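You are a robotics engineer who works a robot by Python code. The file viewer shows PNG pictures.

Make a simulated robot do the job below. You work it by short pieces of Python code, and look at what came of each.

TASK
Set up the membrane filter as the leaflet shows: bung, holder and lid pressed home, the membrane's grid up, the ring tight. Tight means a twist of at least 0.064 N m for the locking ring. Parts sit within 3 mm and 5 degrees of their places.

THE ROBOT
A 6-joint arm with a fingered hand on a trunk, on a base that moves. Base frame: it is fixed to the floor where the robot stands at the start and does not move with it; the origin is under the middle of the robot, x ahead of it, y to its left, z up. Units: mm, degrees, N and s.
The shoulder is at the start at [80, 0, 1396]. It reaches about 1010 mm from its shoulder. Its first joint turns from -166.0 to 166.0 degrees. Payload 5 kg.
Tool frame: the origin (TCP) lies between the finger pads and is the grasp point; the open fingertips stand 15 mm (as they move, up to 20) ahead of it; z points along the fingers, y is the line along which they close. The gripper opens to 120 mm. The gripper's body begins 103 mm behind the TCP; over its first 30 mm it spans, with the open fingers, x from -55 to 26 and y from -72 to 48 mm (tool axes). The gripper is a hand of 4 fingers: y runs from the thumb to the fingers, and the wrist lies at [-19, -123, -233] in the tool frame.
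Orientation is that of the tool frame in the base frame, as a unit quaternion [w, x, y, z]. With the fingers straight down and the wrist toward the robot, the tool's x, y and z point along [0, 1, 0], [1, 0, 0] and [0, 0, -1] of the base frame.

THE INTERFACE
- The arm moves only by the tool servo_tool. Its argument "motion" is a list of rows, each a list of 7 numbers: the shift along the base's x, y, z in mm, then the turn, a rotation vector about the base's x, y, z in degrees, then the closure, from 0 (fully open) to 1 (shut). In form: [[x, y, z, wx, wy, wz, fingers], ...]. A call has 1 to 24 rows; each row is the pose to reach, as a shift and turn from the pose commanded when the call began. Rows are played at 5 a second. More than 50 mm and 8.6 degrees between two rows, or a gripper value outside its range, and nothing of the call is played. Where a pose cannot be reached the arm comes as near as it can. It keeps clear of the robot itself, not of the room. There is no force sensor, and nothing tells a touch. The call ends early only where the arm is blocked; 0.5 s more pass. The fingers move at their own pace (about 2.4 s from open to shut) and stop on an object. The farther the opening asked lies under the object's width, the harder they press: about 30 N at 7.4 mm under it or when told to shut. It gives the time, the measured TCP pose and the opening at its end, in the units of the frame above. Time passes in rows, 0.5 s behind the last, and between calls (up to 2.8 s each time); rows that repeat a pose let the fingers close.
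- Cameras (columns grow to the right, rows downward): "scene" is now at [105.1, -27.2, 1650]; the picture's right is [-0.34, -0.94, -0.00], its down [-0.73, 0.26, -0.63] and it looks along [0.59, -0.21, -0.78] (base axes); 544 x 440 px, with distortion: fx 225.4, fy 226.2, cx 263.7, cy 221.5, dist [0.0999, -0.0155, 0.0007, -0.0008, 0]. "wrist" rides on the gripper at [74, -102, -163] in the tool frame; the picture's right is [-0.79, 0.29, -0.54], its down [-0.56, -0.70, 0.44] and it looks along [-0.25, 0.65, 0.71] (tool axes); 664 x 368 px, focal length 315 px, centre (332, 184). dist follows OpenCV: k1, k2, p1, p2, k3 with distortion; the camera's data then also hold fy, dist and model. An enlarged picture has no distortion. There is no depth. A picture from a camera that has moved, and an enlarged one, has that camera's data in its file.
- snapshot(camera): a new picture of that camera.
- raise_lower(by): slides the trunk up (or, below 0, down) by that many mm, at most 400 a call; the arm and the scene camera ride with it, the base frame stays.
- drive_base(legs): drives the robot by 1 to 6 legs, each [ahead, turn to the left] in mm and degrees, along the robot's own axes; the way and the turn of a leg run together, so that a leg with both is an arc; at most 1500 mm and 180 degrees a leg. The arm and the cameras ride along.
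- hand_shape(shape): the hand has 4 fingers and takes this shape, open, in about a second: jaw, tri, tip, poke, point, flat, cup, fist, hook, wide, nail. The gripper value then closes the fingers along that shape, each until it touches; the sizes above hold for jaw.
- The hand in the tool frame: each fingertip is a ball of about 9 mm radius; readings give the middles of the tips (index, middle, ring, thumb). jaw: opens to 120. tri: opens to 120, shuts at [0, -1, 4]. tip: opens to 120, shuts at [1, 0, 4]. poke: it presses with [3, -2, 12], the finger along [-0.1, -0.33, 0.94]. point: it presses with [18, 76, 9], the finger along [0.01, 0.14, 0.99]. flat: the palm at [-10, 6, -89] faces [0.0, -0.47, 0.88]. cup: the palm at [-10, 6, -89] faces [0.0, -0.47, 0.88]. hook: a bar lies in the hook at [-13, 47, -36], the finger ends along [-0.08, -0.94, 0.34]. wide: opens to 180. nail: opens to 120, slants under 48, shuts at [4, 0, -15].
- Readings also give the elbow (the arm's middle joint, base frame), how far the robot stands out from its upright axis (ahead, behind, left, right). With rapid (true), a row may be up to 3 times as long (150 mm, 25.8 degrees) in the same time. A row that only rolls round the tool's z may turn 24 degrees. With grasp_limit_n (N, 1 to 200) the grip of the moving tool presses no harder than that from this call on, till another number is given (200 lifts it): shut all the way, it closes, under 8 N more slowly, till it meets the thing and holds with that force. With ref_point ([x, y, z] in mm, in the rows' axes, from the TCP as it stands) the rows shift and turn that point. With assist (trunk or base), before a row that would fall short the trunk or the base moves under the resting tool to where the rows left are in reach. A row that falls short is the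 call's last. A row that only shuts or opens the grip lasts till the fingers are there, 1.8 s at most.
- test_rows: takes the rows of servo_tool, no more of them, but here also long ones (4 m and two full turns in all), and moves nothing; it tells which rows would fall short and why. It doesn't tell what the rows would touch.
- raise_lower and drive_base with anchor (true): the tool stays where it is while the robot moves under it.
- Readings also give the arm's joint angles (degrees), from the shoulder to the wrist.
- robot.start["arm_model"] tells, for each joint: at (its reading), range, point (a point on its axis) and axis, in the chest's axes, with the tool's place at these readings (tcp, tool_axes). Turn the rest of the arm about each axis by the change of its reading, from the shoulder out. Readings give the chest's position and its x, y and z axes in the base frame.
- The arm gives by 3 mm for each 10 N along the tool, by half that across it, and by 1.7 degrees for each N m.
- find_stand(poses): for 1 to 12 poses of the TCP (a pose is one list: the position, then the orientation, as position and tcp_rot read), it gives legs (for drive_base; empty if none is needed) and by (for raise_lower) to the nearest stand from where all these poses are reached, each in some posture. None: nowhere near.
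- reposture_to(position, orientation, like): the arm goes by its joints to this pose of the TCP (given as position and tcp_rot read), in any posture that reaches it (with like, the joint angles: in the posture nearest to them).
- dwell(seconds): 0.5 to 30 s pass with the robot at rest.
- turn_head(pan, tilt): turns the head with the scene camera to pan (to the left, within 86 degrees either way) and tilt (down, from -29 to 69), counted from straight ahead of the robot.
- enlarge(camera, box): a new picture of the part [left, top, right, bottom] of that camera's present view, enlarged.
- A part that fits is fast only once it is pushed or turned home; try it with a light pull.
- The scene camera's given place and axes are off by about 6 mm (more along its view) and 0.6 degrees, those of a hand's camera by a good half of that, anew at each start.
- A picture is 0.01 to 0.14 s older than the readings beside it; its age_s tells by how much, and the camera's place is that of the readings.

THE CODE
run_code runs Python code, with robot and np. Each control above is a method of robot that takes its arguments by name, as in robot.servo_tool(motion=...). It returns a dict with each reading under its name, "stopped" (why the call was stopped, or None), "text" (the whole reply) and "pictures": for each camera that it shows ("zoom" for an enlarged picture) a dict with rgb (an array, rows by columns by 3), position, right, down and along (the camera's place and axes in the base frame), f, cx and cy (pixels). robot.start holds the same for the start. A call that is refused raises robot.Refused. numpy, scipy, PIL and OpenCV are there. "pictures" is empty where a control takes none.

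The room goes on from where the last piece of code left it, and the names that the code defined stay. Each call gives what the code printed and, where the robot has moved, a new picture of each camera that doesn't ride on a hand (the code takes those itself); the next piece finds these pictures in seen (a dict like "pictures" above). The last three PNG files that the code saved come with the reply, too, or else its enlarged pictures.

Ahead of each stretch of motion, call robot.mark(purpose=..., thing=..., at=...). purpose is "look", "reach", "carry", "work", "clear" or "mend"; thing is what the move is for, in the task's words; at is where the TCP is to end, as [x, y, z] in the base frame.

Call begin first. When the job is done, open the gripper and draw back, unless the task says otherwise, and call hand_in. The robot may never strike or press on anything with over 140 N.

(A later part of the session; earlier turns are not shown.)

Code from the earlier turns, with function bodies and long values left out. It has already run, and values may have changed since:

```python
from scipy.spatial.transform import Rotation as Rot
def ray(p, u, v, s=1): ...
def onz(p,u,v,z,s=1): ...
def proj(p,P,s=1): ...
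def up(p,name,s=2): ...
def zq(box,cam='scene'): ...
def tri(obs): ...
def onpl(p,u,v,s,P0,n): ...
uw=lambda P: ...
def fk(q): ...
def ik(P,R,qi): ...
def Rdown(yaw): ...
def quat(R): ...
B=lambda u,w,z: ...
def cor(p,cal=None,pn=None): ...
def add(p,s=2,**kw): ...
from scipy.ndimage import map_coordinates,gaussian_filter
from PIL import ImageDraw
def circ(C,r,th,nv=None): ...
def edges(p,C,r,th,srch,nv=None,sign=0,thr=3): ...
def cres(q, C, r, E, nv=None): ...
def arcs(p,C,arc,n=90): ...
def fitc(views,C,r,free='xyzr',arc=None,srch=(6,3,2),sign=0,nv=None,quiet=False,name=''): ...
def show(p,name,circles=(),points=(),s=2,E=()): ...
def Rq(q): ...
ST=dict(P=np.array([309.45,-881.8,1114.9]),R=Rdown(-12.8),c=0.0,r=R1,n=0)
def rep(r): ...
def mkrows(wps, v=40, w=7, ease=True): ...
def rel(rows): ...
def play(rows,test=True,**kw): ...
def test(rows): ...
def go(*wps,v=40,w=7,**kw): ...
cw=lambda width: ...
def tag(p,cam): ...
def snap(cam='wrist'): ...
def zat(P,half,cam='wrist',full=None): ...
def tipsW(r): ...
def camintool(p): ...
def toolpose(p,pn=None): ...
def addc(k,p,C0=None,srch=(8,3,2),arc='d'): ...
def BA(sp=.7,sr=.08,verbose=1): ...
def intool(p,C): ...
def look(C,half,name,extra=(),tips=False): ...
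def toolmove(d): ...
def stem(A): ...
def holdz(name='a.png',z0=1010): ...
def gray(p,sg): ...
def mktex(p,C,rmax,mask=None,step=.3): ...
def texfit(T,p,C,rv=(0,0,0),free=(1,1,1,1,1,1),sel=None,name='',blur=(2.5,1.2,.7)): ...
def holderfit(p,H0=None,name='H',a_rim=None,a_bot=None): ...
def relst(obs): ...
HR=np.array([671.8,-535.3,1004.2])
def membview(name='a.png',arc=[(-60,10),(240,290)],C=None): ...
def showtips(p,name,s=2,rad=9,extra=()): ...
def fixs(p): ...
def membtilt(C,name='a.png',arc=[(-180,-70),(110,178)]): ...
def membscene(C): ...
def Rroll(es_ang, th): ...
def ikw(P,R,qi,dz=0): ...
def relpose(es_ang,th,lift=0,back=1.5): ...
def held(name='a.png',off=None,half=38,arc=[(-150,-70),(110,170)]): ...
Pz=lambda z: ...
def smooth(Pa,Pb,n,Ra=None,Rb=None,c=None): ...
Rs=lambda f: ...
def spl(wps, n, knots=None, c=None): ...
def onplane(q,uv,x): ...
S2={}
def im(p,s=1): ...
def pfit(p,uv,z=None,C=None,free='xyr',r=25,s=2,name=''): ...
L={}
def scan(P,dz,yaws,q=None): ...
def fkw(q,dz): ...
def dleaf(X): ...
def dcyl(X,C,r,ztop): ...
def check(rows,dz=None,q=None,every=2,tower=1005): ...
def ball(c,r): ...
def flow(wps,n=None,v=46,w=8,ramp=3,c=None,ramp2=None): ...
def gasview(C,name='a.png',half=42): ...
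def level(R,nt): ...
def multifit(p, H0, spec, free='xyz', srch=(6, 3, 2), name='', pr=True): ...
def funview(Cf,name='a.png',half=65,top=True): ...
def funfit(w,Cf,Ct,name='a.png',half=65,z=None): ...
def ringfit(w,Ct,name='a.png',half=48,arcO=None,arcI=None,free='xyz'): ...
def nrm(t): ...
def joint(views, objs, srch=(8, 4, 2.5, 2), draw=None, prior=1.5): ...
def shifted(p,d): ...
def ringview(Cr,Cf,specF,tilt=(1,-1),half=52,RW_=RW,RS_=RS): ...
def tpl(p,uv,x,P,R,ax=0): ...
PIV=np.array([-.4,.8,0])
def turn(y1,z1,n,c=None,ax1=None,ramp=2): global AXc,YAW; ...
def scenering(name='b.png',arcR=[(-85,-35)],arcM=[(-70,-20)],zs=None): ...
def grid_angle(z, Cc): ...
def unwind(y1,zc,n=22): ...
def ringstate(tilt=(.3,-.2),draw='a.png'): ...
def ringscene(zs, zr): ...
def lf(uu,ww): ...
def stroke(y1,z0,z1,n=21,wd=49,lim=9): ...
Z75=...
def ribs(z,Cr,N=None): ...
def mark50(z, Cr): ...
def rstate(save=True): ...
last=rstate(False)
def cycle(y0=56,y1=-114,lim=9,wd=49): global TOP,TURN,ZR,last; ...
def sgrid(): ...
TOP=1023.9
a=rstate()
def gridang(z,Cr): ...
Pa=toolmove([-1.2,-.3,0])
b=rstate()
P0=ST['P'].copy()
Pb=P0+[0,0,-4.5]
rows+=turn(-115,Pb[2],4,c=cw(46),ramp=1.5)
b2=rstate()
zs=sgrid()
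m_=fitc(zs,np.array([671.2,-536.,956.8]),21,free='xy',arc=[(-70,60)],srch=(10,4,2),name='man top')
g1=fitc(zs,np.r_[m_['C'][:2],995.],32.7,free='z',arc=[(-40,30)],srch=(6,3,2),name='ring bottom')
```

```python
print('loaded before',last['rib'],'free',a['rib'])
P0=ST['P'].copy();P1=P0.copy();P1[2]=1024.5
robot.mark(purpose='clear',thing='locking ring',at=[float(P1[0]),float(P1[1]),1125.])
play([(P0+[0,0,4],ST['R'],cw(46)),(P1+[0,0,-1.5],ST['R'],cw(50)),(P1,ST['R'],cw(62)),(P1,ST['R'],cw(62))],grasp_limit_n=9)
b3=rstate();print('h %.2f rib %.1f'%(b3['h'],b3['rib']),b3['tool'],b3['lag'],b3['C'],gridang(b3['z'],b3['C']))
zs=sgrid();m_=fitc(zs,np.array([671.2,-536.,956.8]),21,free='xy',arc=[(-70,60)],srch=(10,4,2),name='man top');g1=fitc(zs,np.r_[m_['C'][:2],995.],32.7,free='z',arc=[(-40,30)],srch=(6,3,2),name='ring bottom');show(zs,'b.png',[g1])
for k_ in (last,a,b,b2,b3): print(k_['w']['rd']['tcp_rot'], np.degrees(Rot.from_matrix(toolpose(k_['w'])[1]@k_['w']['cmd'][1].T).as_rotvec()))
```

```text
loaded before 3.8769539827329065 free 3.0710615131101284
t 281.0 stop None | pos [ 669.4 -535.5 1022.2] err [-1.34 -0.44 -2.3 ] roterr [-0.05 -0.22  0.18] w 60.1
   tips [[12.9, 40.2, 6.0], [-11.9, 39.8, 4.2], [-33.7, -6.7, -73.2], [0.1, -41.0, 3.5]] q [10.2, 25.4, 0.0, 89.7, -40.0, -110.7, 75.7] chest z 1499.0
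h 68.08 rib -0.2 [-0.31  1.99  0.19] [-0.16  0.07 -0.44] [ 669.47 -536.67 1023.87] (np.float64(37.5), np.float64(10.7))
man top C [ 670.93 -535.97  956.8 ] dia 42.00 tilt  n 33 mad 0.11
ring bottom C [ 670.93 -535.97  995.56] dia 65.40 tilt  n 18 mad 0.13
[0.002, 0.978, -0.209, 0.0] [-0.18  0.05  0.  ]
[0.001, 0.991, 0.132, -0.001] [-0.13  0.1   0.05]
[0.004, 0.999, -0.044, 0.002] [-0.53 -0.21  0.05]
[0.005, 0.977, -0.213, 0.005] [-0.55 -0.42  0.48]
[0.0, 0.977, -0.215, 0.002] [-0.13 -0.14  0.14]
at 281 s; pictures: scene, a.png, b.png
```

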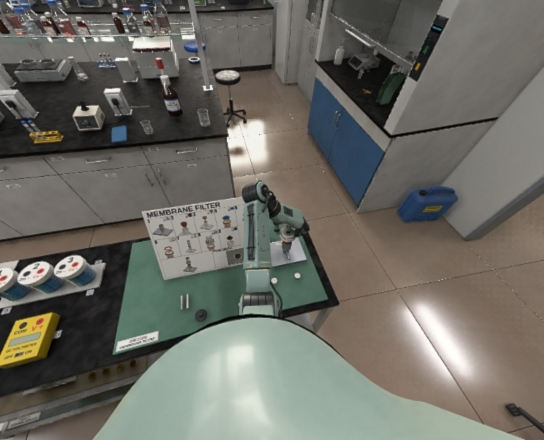

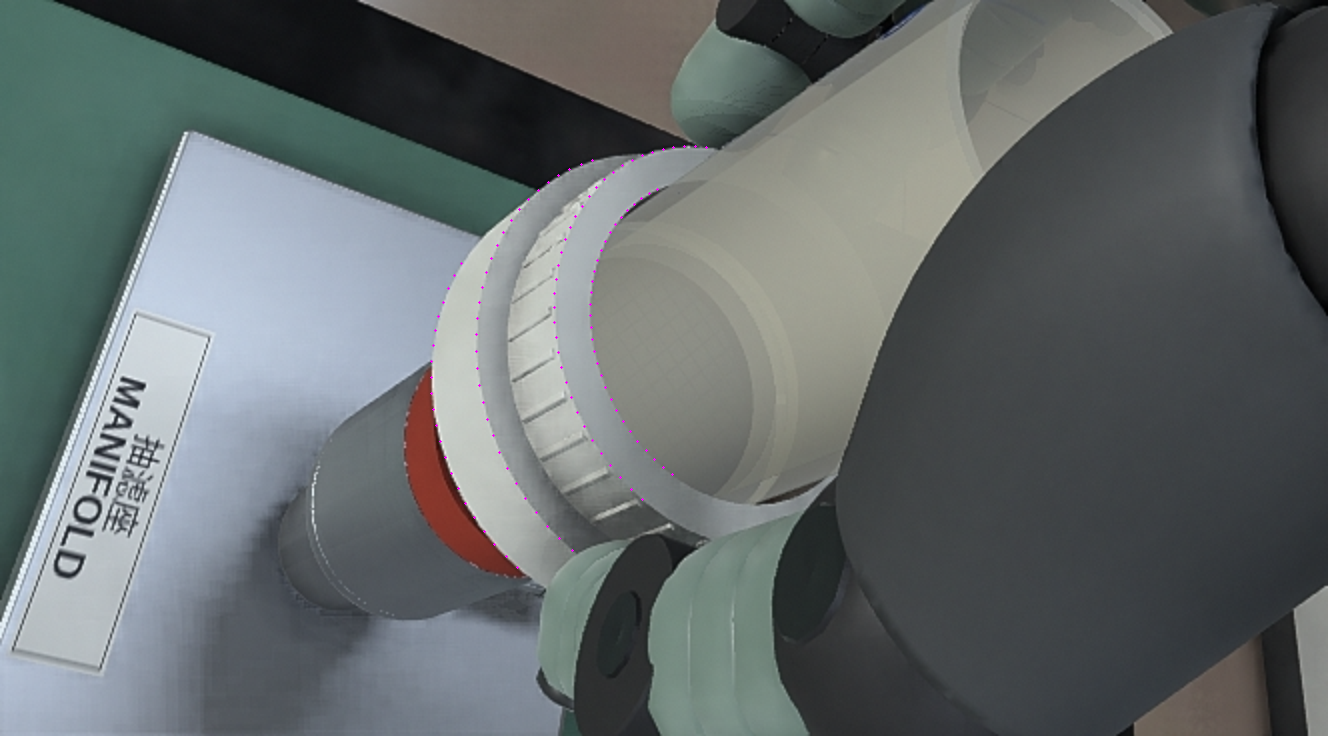

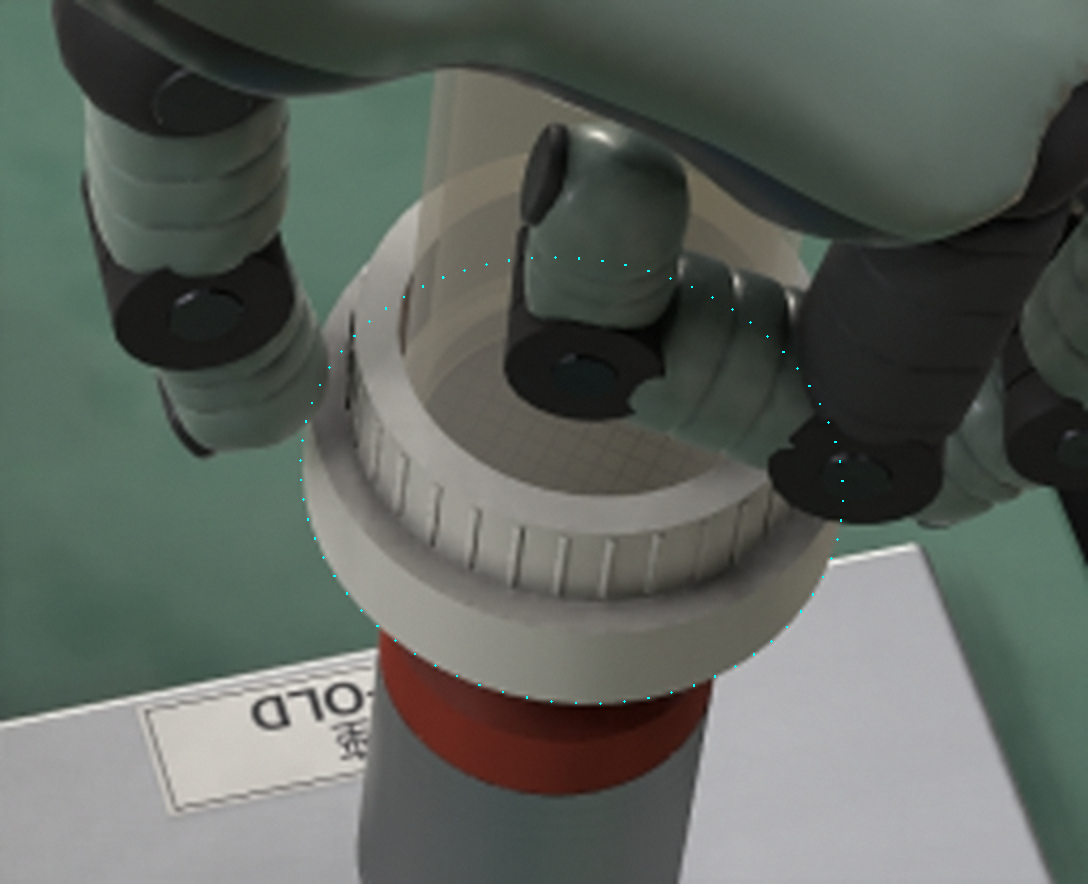

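```python
w=b3['w'];Cr=b3['C']
zt=zat(Cr+[0,0,62],30,full=w)
gt=fitc(zt,Cr+[0,0,70],22,free='z',arc=[(-125,-45)],srch=(14,5,2),name='funnel top');gt2=fitc(zt,gt['C'],22,free='xyz',arc=[(-150,-30)],srch=(3,2),name='funnel top')
print(gt['C']-Cr,gt2['C']-Cr);show(zt,'a.png',[gt])
zi=zat(Cr+[0,0,-12],26,full=w)
A=zi['rgb'].astype(float);g_=A.mean(2);lo,hi=np.percentile(g_[100:300,300:450],[1,99]);zi2=dict(zi);zi2['rgb']=np.clip((A-lo)/(hi-lo)*200+20,0,255).astype('uint8')
I=im(zi2,2);d=ImageDraw.Draw(I);q=cor(zi)
for C_,r_,col in[(Cr-[0,0,17.2],22.85,(255,0,0)),(gt['C']-[0,0,89.1],22,(0,255,0)),(gt['C']-[0,0,94.2],19.5,(0,0,255)),(gt['C']-[0,0,96.7],19.5,(255,255,0))]:
    for u,v in proj(q,circ(C_,r_,arcs(zi,C_,[(-178,-160),(130,150)])),2): d.ellipse([u-1.5,v-1.5,u+1.5,v+1.5],fill=col)
I.save('b.png')
```

```text
funnel top C [ 669.47 -536.67 1095.29] dia 44.00 tilt  n 10 mad 0.37
funnel top C [ 669.62 -536.94 1094.91] dia 44.00 tilt  n 24 mad 0.05
[ 0.    0.   71.43] [ 0.15 -0.28 71.04]
at 281 s; pictures: a.png, b.png
```

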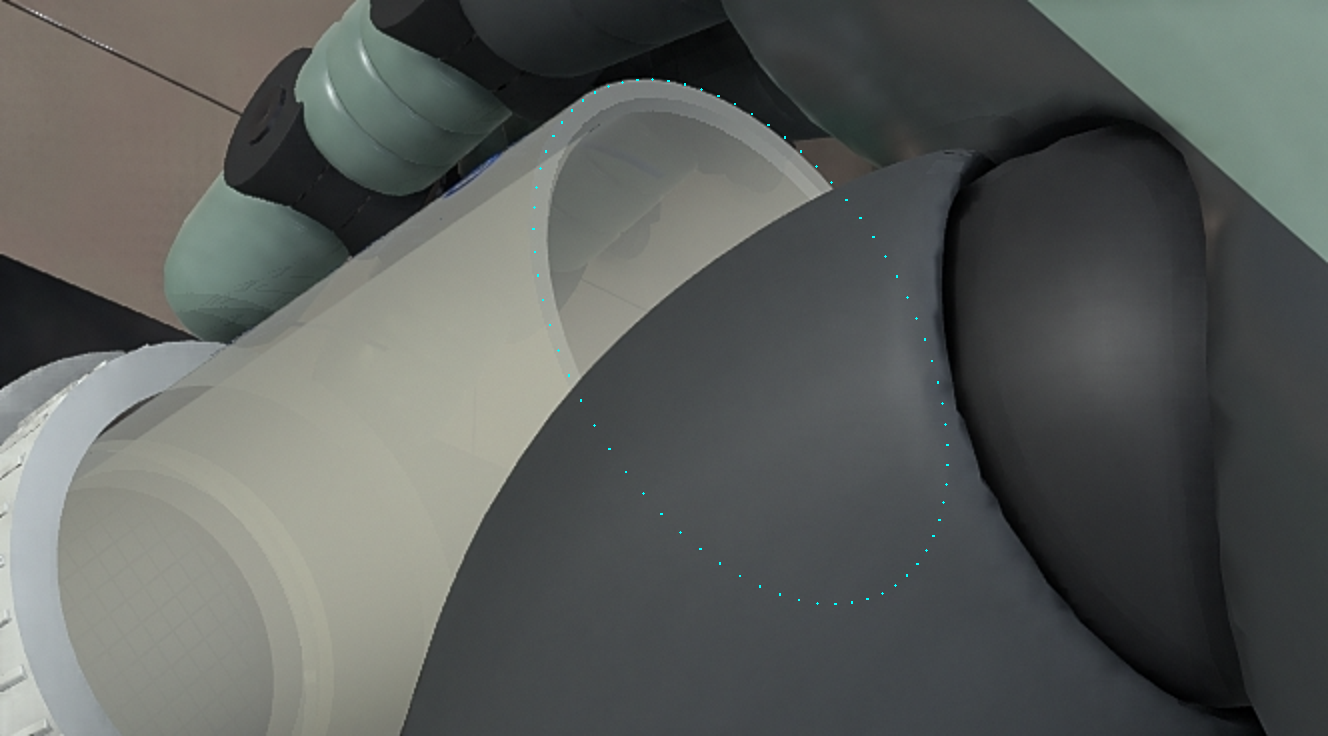

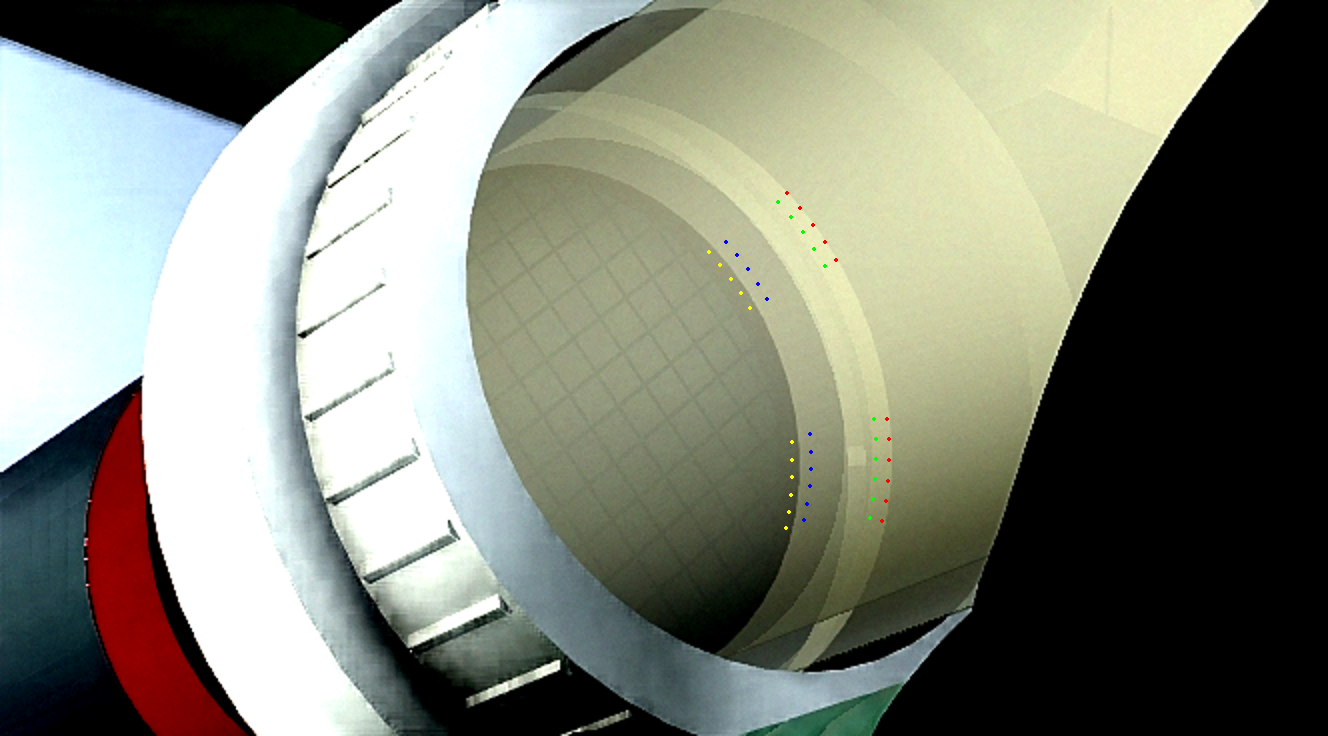

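```python
robot.mark(purpose='work',thing='locking ring',at=[float(ST['P'][0]),float(ST['P'][1]),1024.])
AXc=toolmove([.4,-.4,0])+ST['R']@PIV
play(turn(-65,1025.0,8,c=cw(58)))
c0=rstate(False);print('h %.2f rib %.1f'%(c0['h'],c0['rib']),c0['tool'],c0['lag'],gridang(c0['z'],c0['C']))
dxy=c0['tool']-np.array([-.7,2.5,0]);dxy[2]=0
P0=ST['P'].copy();Pa=toolmove(dxy*.8);AXc=Pa+ST['R']@PIV
play([(Pa,ST['R'],cw(44))]*3,grasp_limit_n=2.5)
c1=rstate(False);print('h %.2f rib %.1f'%(c1['h'],c1['rib']),c1['tool'],c1['lag'],gridang(c1['z'],c1['C']))
play(turn(-81,Pa[2],4,ramp=1.5))
c2=rstate();print('h %.2f rib %.1f'%(c2['h'],c2['rib']),c2['tool'],c2['lag'],gridang(c2['z'],c2['C']))
```

```text
t 283.1 stop None | pos [ 670.9 -533.3 1024.2] err [ 0.3   1.23 -0.8 ] roterr [ 0.14 -0.09 -0.18] w 57.7
   tips [[10.2, 38.0, 5.1], [-12.0, 37.7, 6.0], [-32.9, -8.0, -64.3], [0.3, -38.8, 4.6]] q [17.2, 14.2, 0.0, 107.1, -20.2, -89.6, 29.5] chest z 1499.1
h 68.28 rib -0.6 [-0.81  3.62  0.9 ] [-1.16  0.43  0.41] (np.float64(37.5), np.float64(20.2))
t 284.2 stop None | pos [ 669.9 -535.7 1023.3] err [-0.99 -0.32 -1.7 ] roterr [ 0.14 -0.09 -0.18] w 51.7
   tips [[11.7, 34.2, 4.2], [-11.2, 35.5, 4.0], [-32.7, -7.7, -69.8], [-0.2, -36.0, 2.6]] q [17.4, 14.2, 0.0, 107.0, -20.1, -89.5, 29.3] chest z 1499.0
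h 67.79 rib -0.6 [-0.01  2.11  0.17] [-1.82  0.28 -0.67] (np.float64(37.5), np.float64(19.1))
t 285.3 stop None | pos [ 670.3 -535.2 1023.5] err [-0.84  0.22 -1.5 ] roterr [ 0.04 -0.46  0.29] w 51.7
   tips [[11.7, 34.2, 4.2], [-11.2, 35.5, 4.0], [-32.8, -8.2, -71.0], [-1.8, -36.2, 2.9]] q [13.9, 16.7, 0.0, 103.4, -29.1, -95.2, 45.0] chest z 1499.1
h 67.75 rib -3.3 [-0.28  2.24  0.31] [-2.18 -0.52 -0.53] (np.float64(23.5), np.float64(15.8))
at 285 s; pictures: scene, a.png
```

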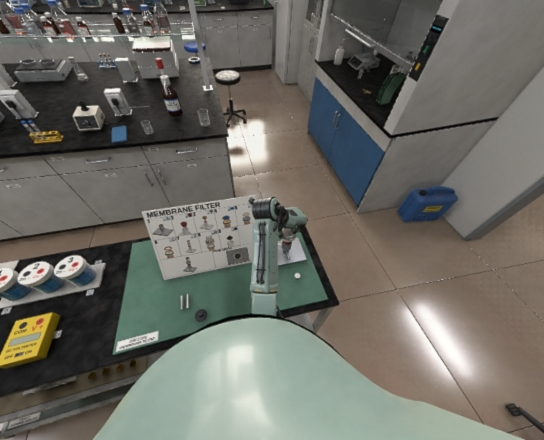

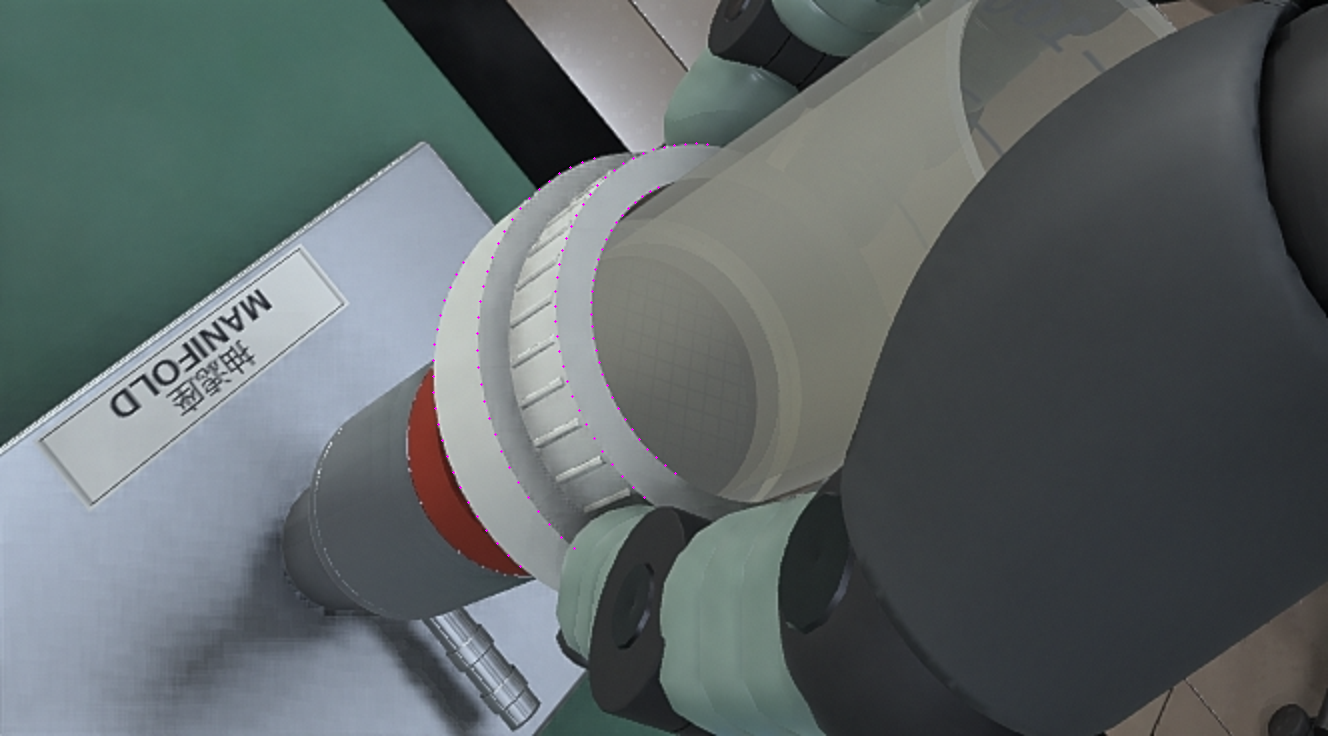

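```python
P0=ST['P'].copy();Pb=P0.copy();Pb[2]=1011.5
rows=[(P0,ST['R'],cw(44)),(P0+[0,0,-4],ST['R'],cw(44)),(P0+[0,0,-9],ST['R'],cw(44)),(Pb,ST['R'],cw(44))];ST['P']=Pb;rows+=turn(-108,Pb[2],5,c=cw(44),ramp=1.5);ST['P']=P0
play(rows,grasp_limit_n=24)
c3=rstate();print('h %.2f rib %.1f'%(c3['h'],c3['rib']),c3['tool'],c3['lag'],gridang(c3['z'],c3['C']))
zs=sgrid();m_=fitc(zs,np.array([671.2,-536.,956.8]),21,free='xy',arc=[(-70,60)],srch=(10,4,2),name='man top');g1=fitc(zs,np.r_[m_['C'][:2],995.],32.7,free='z',arc=[(-40,30)],srch=(6,3,2),name='ring bottom');show(zs,'b.png',[g1])
```

```text
t 287.7 stop None | pos [ 672.4 -537.  1022.4] err [ 0.9  -1.37 10.9 ] roterr [-0.88 -0.44  0.17] w 48.9
   tips [[11.9, 30.8, 4.2], [-11.2, 35.5, 4.0], [-32.6, -5.8, -77.2], [-3.7, -33.9, 2.6]] q [10.3, 23.3, 0.0, 92.3, -39.3, -106.3, 70.2] chest z 1498.9
h 69.03 rib -2.6 [-2.2   2.54 -1.21] [-0.18  0.32 10.73] (np.float64(1.5), np.float64(8.2))
man top C [ 671.05 -535.96  956.8 ] dia 42.00 tilt  n 33 mad 0.20
ring bottom C [ 671.05 -535.96  995.66] dia 65.40 tilt  n 15 mad 0.64
at 288 s; pictures: scene, a.png, b.png
```

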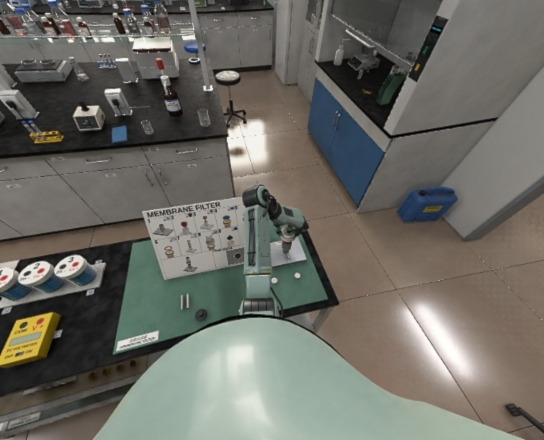

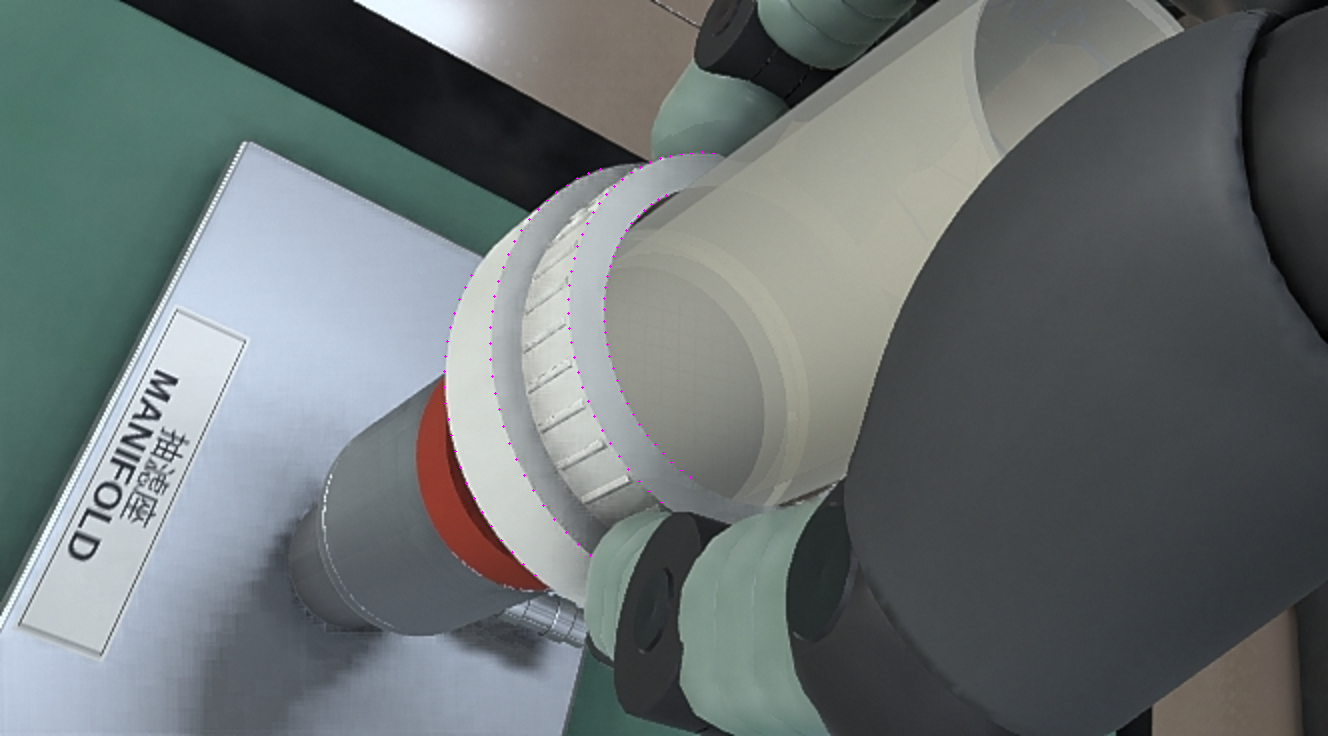

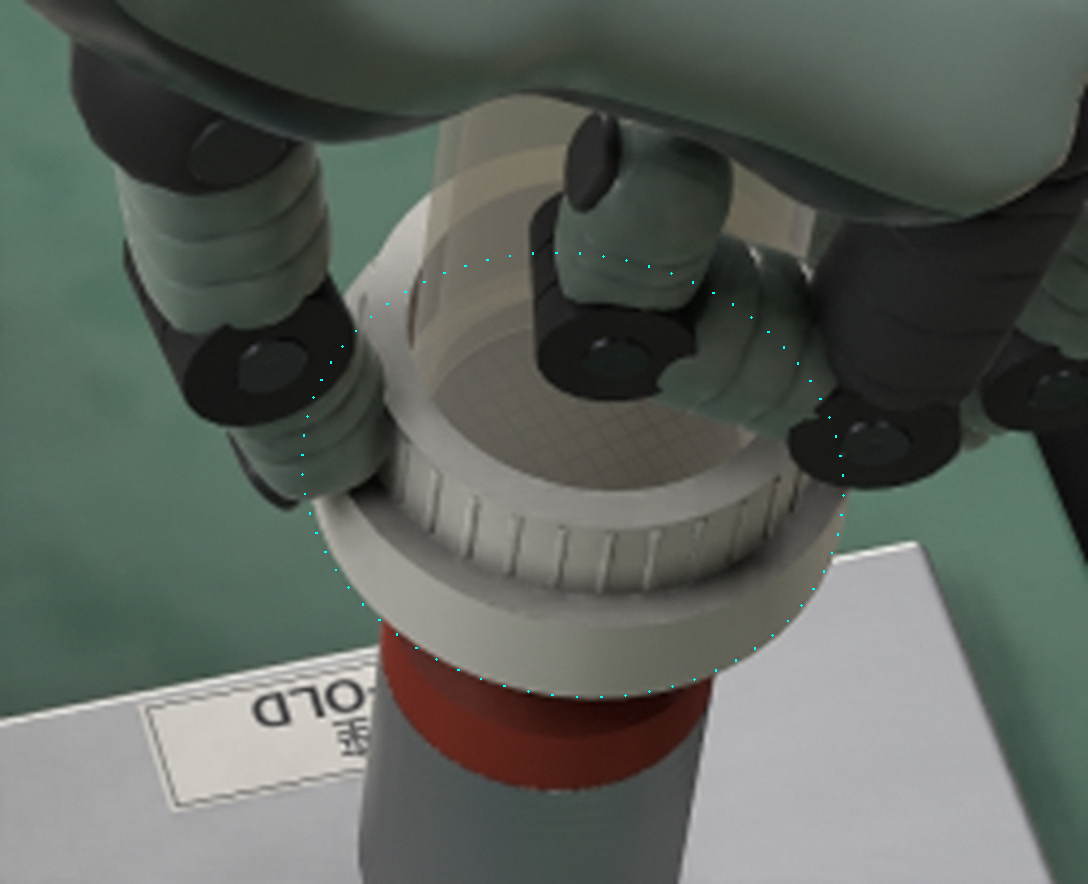

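```python
P0=ST['P'].copy();P1=P0.copy();P1[2]=1024.5
robot.mark(purpose='clear',thing='locking ring',at=[float(P1[0]),float(P1[1]),1122.])
R_=ST['R'];rows=[(P0+[0,0,5],R_,cw(44)),(P0+[0,0,10],R_,cw(46)),(P1,R_,cw(52)),(P1,R_,cw(62)),(P1+[0,0,3],R_,cw(62))]
ST['P']=P1+[0,0,3];rows+=turn(-25,1122,12,c=cw(62));ST['P']=P0
check(rows,every=3,tower=1095)
play(rows,grasp_limit_n=9)
W76=snap();Z76=zat(HR+[0,0,45],68,full=W76)
o=joint([Z76],dict(fun=(np.array([671.,-536,1094.5]),(0,0),False,[[(0,22,[(-178,178)])]]),ring=(np.array([671.,-536,1023.7]),(0,0),True,[[(0,22.85,[(-60,40)]),(-14.1,32.7,[(-95,60)]),(-29.2,32.7,[(-60,50)]),(0,28.15,[(-100,60)])]])),draw=['a.png'],srch=(10,5,3,2))
print(o['fun'][0]-o['ring'][0],toolpose(W76)[0]-ST['P'])
SF4=snap('scene');show(zat(HR+[0,0,0],110,'scene',SF4),'b.png')
SL=zat([570,-121,868],34,'scene',SF4);show(SL,'c.png')
```

```text
0 [ 671. -536. 1016.] [  11   23    0   92  -39 -107   70] e0 step 5 0.0 leaf 56 fun 538 tower 0 low 150
3 [ 671. -536. 1024.] [  11   24    0   92  -39 -108   70] e0 step 0 0.0 leaf 61 fun 542 tower 0 low 158
6 [ 671. -536. 1037.] [  11   22    0   97  -37 -105   61] e0 step 7 6.2 leaf 79 fun 538 tower 0 low 171
9 [ 671. -535. 1065.] [ 15  18   0 108 -26 -99  36] e0 step 9 8.3 leaf 116 fun 540 tower 0 low 199
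12 [ 671. -535. 1094.] [ 21  18   0 114  -9 -97  12] e0 step 9 8.3 leaf 138 fun 570 tower 0 low 227
15 [ 670. -536. 1120.] [  28   21    0  115    8 -100   -9] e0 step 7 6.2 leaf 130 fun 612 tower 17 low 253
16 [ 670. -536. 1122.] [  28   22    0  115   10 -100  -11] e0 step 2 2.1 leaf 130 fun 616 tower 19 low 256
t 291.9 stop None | pos [ 670.1 -536.  1121.4] err [-0.21 -0.43 -0.6 ] roterr [-0.19 -0.12  0.25] w 61.7
   tips [[11.4, 39.9, 3.4], [-11.4, 40.3, 4.7], [-33.6, -9.3, -66.4], [-0.6, -40.7, 3.9]] q [28.3, 21.5, 0.0, 114.9, 9.8, -100.2, -11.5] chest z 1499.0
fun [ 671.75 -537.04 1094.74] tilt [ 0. -0.]
ring [ 671.5  -536.65 1023.41] tilt [-0.05 -0.33]
  shift [] [(0, 'f', 90, 0.15), (0, 'r', 26, 0.06), (0, 'r', 37, 0.11), (0, 'r', 26, 0.11), (0, 'r', 36, 0.09)]
[ 0.24 -0.39 71.33] [-0.69 -0.02 -0.28]
at 292 s; pictures: scene, a.png, b.png, c.png
```

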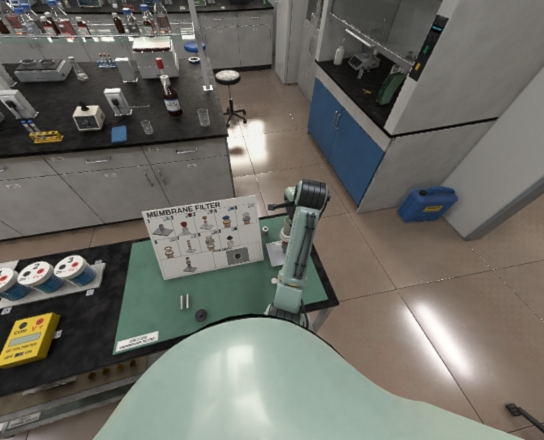

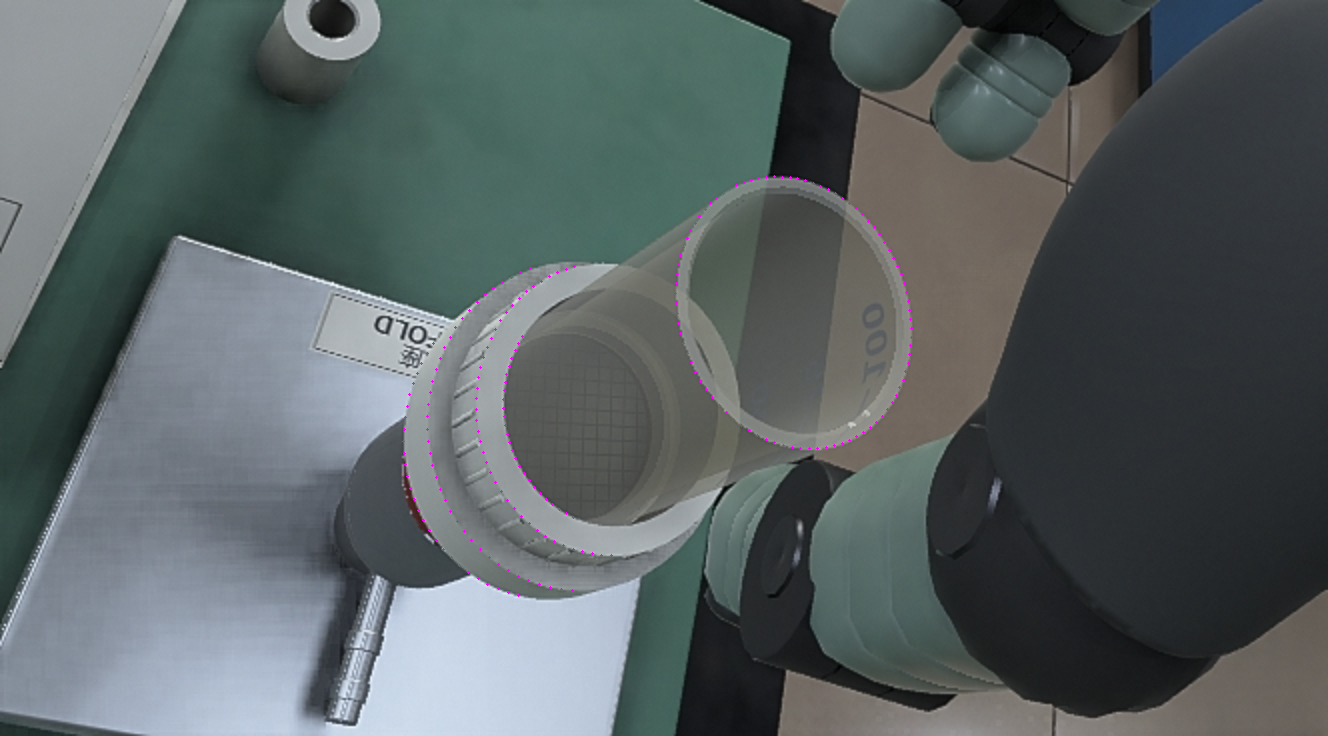

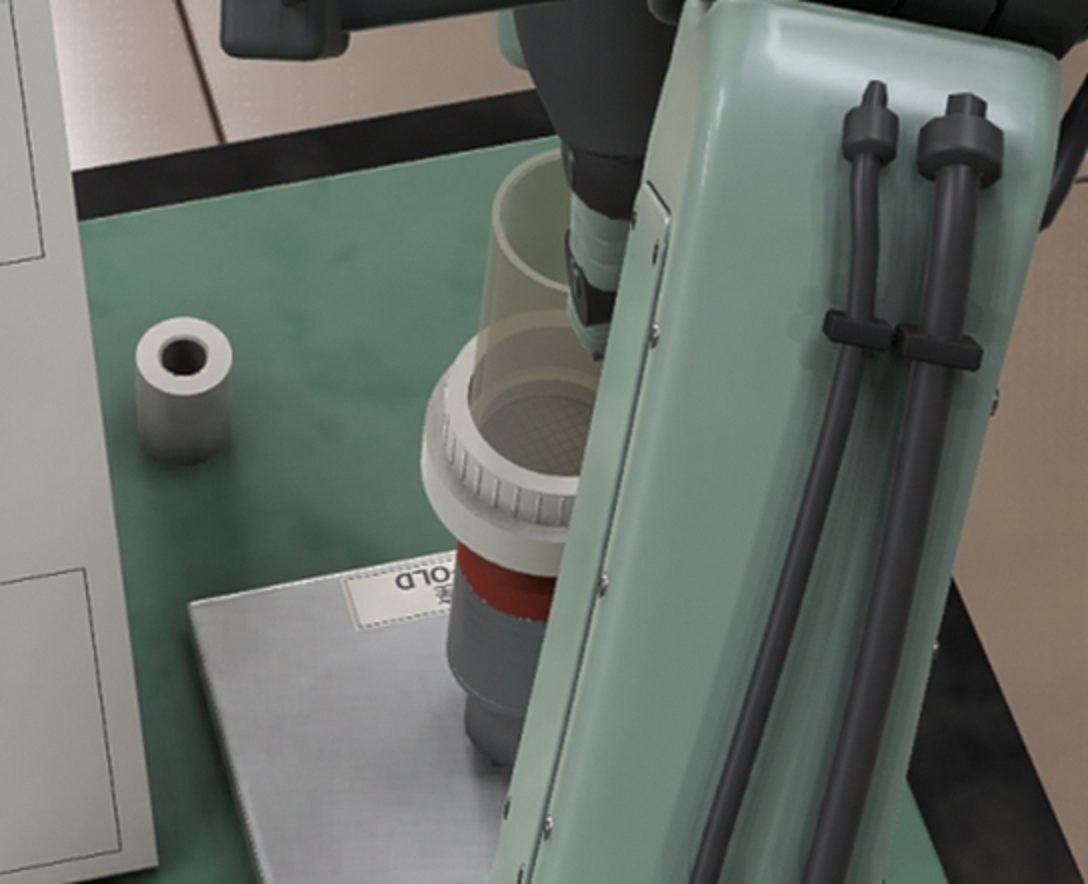

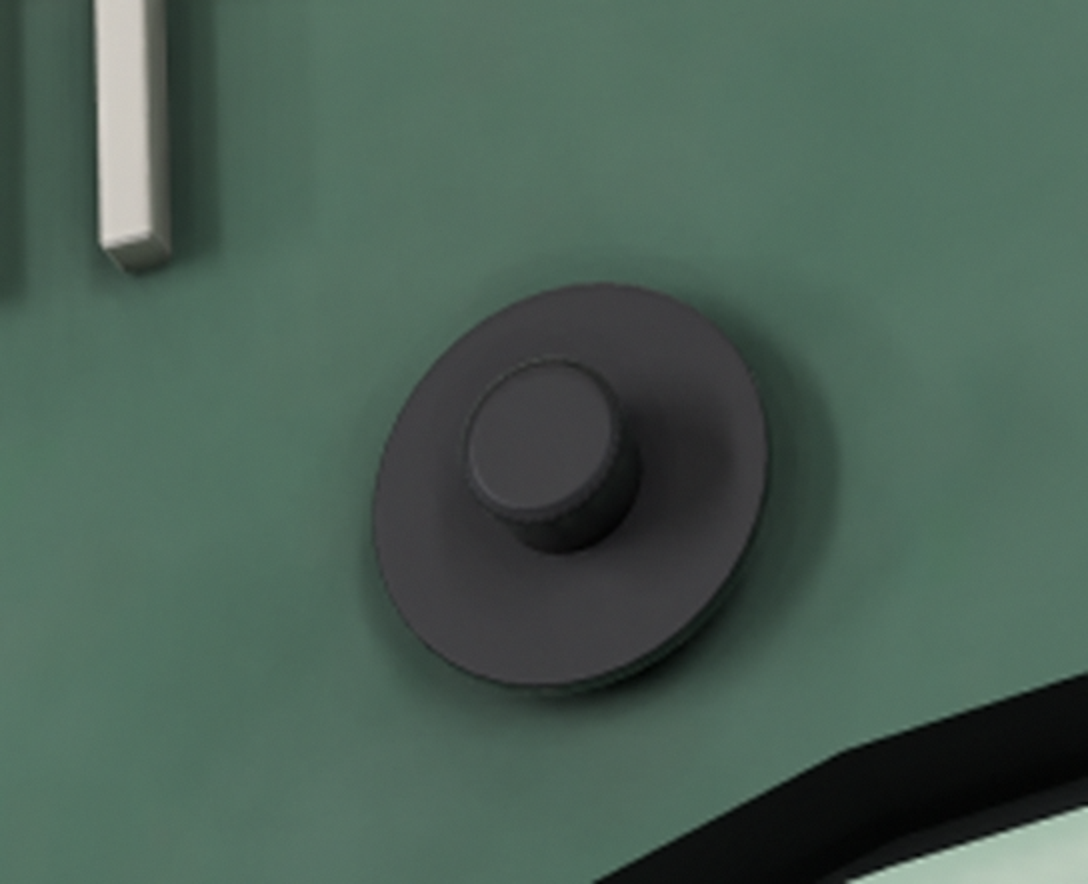

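```python
FTc=o['fun'][0]-(toolpose(W76)[0]-ST['P'])
gl=fitc([S2['lid'],SL],L['lt']['C'],22,free='xyzr',srch=(12,4,2),name='lid disc')
gl1=fitc(S2['lid'],gl['C'],gl['r'],free='xy',srch=(4,2),name='lid disc')
C,r=pfit(S2['lid'],[(450,452),(505,460),(570,435),(615,385),(620,350)],C=gl1['C'],free='r',r=9);print('knob base',2*r)
C2,r2=pfit(S2['lid'],[(385,320),(440,385),(530,355),(568,280),(500,215),(420,245)],C=gl1['C']+[0,0,13],free='zr',r=8);print('knob top',C2,2*r2)
e=fitc(S2['lid'],gl1['C']-[0,0,3],gl['r'],free='z',arc=[(-40,40)],srch=(3,2),name='disc lower edge')
show(S2['lid'],'a.png',[gl1,(C,r),(C2,r2),e])
LID=gl['C'].copy()
for y in (35,50,60):
    Rl=Rdown(y);Pl=np.r_[LID[:2],900]
    rows=flow([(B(740,-315,1122),-15),(B(680,-120,1040),20),(B(610,-15,945),y-5),(Pl,y),(Pl-[0,0,22],y)],v=48,ramp=2.5,ramp2=4)
    print(y);test(rows)
check(rows,every=2,tower=1095)
```

```text
lid disc C [ 569.82 -120.8   866.92] dia 43.82 tilt  n 148 mad 0.36
lid disc C [ 569.86 -120.87  866.92] dia 43.82 tilt  n 86 mad 0.31
knob base 16.207563294616
knob top [ 569.86 -120.87  882.56] 15.395606247458906
disc lower edge C [ 569.86 -120.87  863.42] dia 43.82 tilt  n 20 mad 0.18
35
15 every row is in reach
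fingertips at the last pose, as now bent (base frame): [[596.0, -88.0, 873.0], [608.0, -106.0, 872.0], [581.0, -153.0, 943.0], [536.0, -145.0, 873.0]]
50
15 every row is in reach
fingertips at the last pose, as now bent (base frame): [[587.0, -83.0, 873.0], [604.0, -97.0, 872.0], [589.0, -148.0, 943.0], [544.0, -152.0, 873.0]]
60
16 every row is in reach
fingertips at the last pose, as now bent (base frame): [[580.0, -80.0, 873.0], [599.0, -91.0, 872.0], [593.0, -145.0, 943.0], [550.0, -156.0, 873.0]]
0 [ 669. -527. 1122.] [  28   21    0  116   10 -101  -12] e0 step 9 1.2 leaf 124 fun 613 tower 17 low 256
2 [ 657. -454. 1122.] [  24   16    0  124   14 -105  -15] e0 step 46 6.5 leaf 101 fun 555 tower 37 low 255
4 [ 650. -365. 1098.] [  17    9    0  128   18 -104  -20] e0 step 46 6.8 leaf 107 fun 466 tower 104 low 231
6 [ 644. -284. 1055.] [  9   3   0 128  21 -99 -27] e0 step 46 7.5 leaf 107 fun 380 tower 177 low 189
8 [ 632. -222. 1018.] [  3  -1   0 125  26 -96 -37] e0 step 33 7.7 leaf 114 fun 320 tower 219 low 151
10 [ 613. -174.  982.] [ -1  -3   0 121  30 -95 -48] e0 step 32 7.7 leaf 127 fun 287 tower 241 low 115
12 [ 580. -129.  926.] [ -6  -7   0 115  33 -90 -59] e0 step 40 5.2 leaf 142 fun 282 tower 269 low 60
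14 [ 570. -121.  884.] [ -7  -9   0 110  33 -85 -64] e0 step 17 0.0 leaf 137 fun 288 tower 278 low 17
15 [ 570. -121.  878.] [ -7  -9   0 109  33 -84 -65] e0 step 6 0.0 leaf 134 fun 288 tower 278 low 12
at 292 s; pictures: scene, a.png
```

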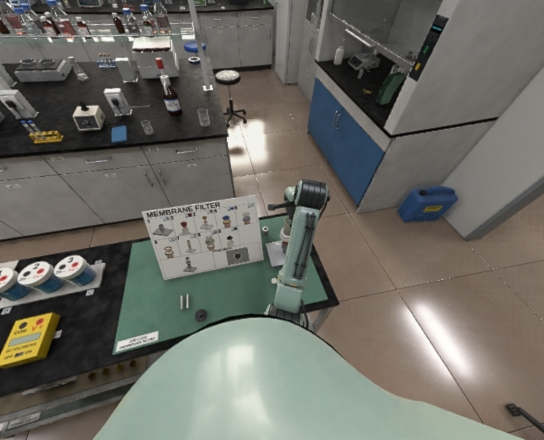

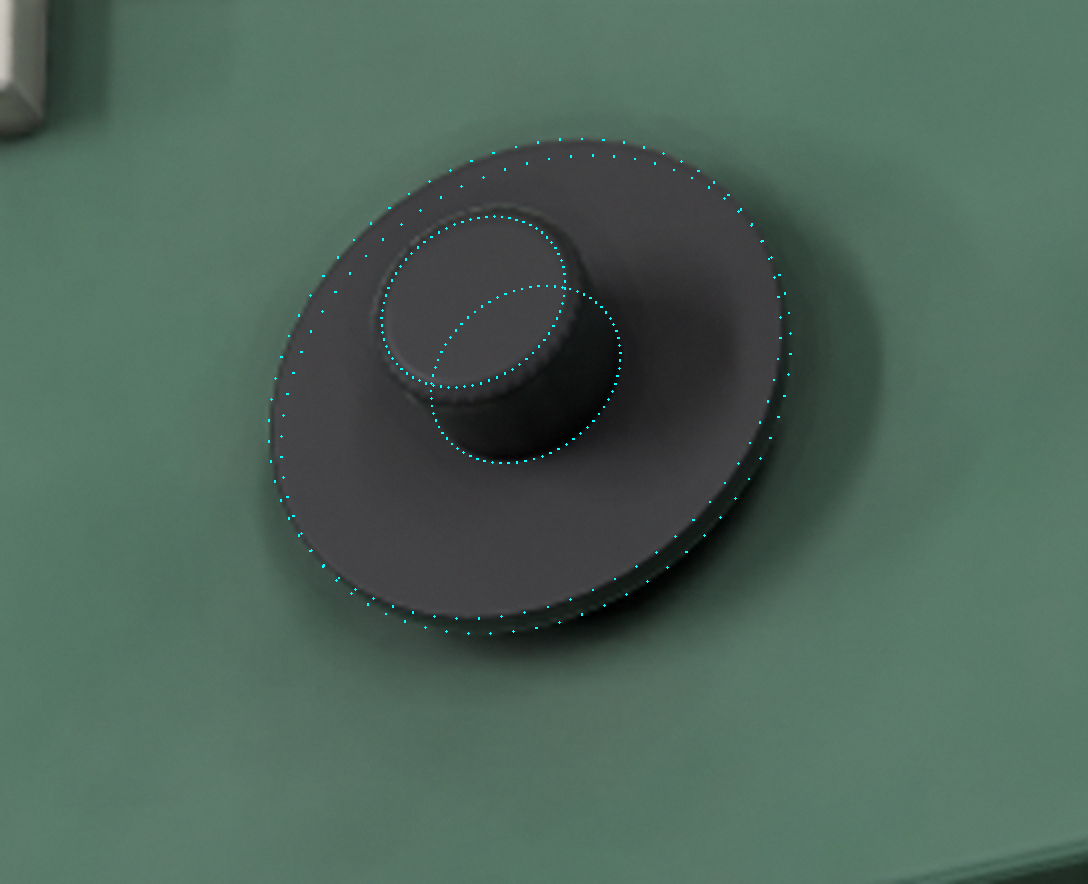

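```python
YL=38;RL=Rdown(YL);Pl=LID-RL@np.array([-.5,2.2,0]);Pl[2]=906
rows=flow([(B(740,-315,1122),-15),(B(680,-120,1040),14),(B(612,-18,945),YL-5),(Pl,RL)],v=48,ramp=2.5,ramp2=4,c=lambda s:cw(62-28*np.clip((s-.25)/.5,0,1)));test(rows)
robot.mark(purpose='reach',thing='lid',at=[float(Pl[0]),float(Pl[1]),881.])
play(rows)
W77=snap();Z77=zat(LID,36,full=W77)
gl=fitc(Z77,LID,22,free='xy',srch=(14,5),quiet=True);gl=fitc(Z77,gl['C'],22,free='xyz',arc=[(-178,-60),(100,178),(-50,40)],srch=(3,2),name='lid')
print(intool(W77,gl['C']),toolpose(W77)[0]-ST['P']);show(Z77,'a.png',[gl,(gl['C']+[0,0,15.6],7.7),(gl['C'],8.1)])
```

```text
14 every row is in reach
fingertips at the last pose, as now bent (base frame): [[592.0, -88.0, 901.0], [606.0, -105.0, 900.0], [581.0, -153.0, 971.0], [536.0, -147.0, 901.0]]
t 295.2 stop None | pos [ 567.4 -122.3  903.9] err [-0.38 -0.54 -2.1 ] roterr [-0.1   0.05 -0.1 ] w 33.0
   tips [[10.9, 25.7, 3.5], [-10.9, 24.9, 3.9], [-32.9, -9.5, -65.1], [0.2, -26.6, 3.4]] q [-11.5, -15.2, 0.0, 118.8, 23.1, -74.6, -39.5] chest z 1499.0
lid C [ 570.33 -118.79  865.97] dia 44.00 tilt  n 68 mad 0.17
[-0.69  5.4  39.01] [-2.03  0.21 -1.01]
at 295 s; pictures: scene, a.png
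```

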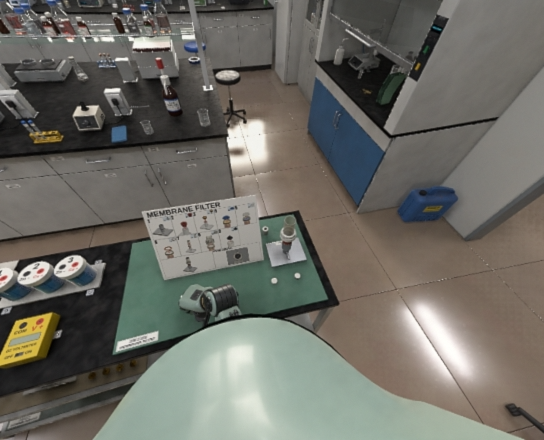

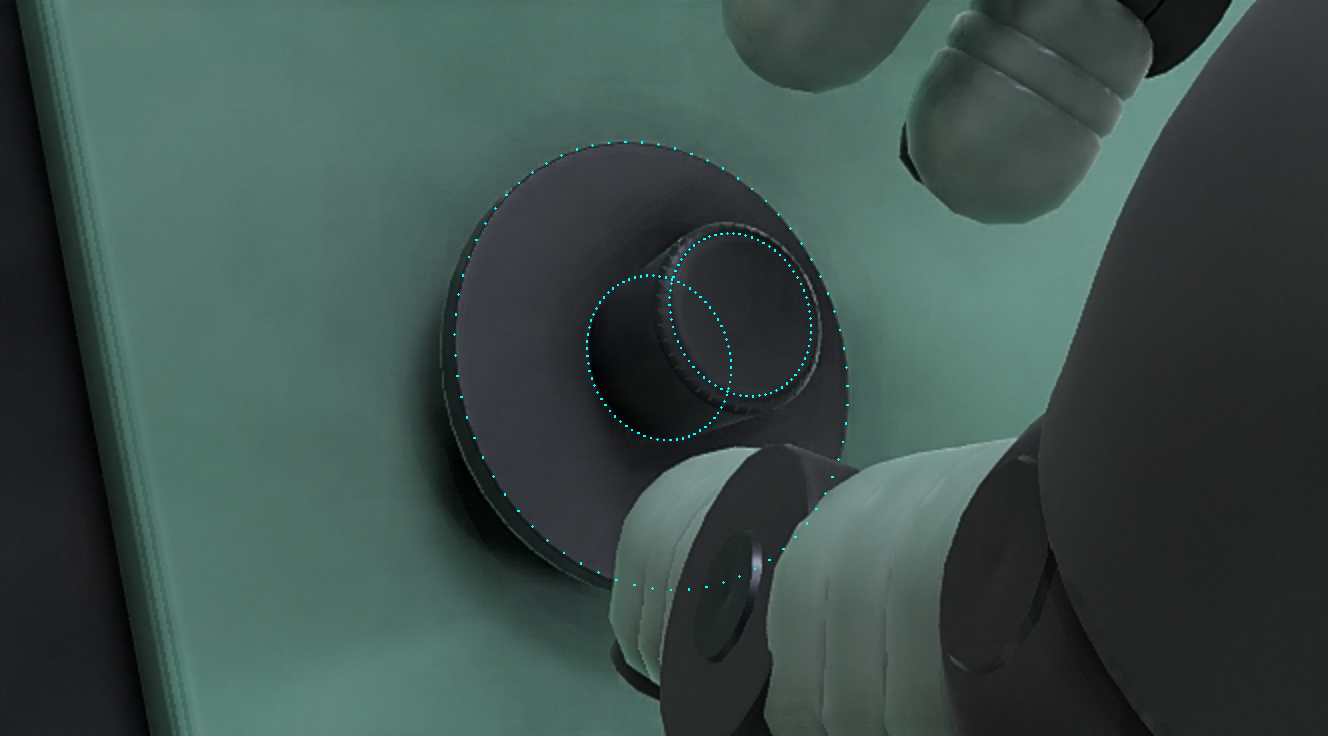

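```python
Pe=toolmove([-.4,1.9,23.6])
rows=smooth(ST['P'],Pe,4);rows=[(p_,R_,cw(x)) for (p_,R_,_),x in zip(rows,(30,26,23,20))]
play(rows+[(Pe,RL,cw(14)),(Pe,RL,cw(8)),(Pe,RL,cw(8))],grasp_limit_n=9)
def lidfit(C0,name='a.png',half=34):
    w=snap();P,R=toolpose(w);C0=P+R@C0;z=zat(C0,half,full=w)
    o=joint([z],dict(lid=(C0,(0,0),True,[[(0,22,[(-115,15)]),(-3.5,22,[(-70,15)]),(15.0,8.9,[(-178,-30),(120,178)])]])),draw=[name],srch=(10,5,3,2))
    print('   tool',intool(w,o['lid'][0]),'lag',P-ST['P']);return w,z,o['lid']
W78,Z78,lo=lidfit(np.array([-.3,3.5,15.4]))
```

```text
t 297.4 stop None | pos [ 569.3 -121.   881.8] err [-0.22 -0.09 -0.6 ] roterr [-0.05  0.15 -0.1 ] w 16.9
   tips [[11.2, 15.2, 4.0], [-10.7, 14.6, 3.7], [-32.9, -7.3, -75.2], [-0.7, -13.5, 2.1]] q [-11.7, -15.3, 0.0, 115.0, 23.6, -71.0, -40.9] chest z 1499.0
lid [ 573.03 -117.32  867.65] tilt [ 1.31 -1.09]
  shift [] [(0, 'l', 28, 0.27), (0, 'l', 20, 0.52), (0, 'l', 48, 0.29)]
   tool [ 0.22  4.45 15.33] lag [0.16 0.68 0.59]
at 297 s; pictures: scene, a.png
```

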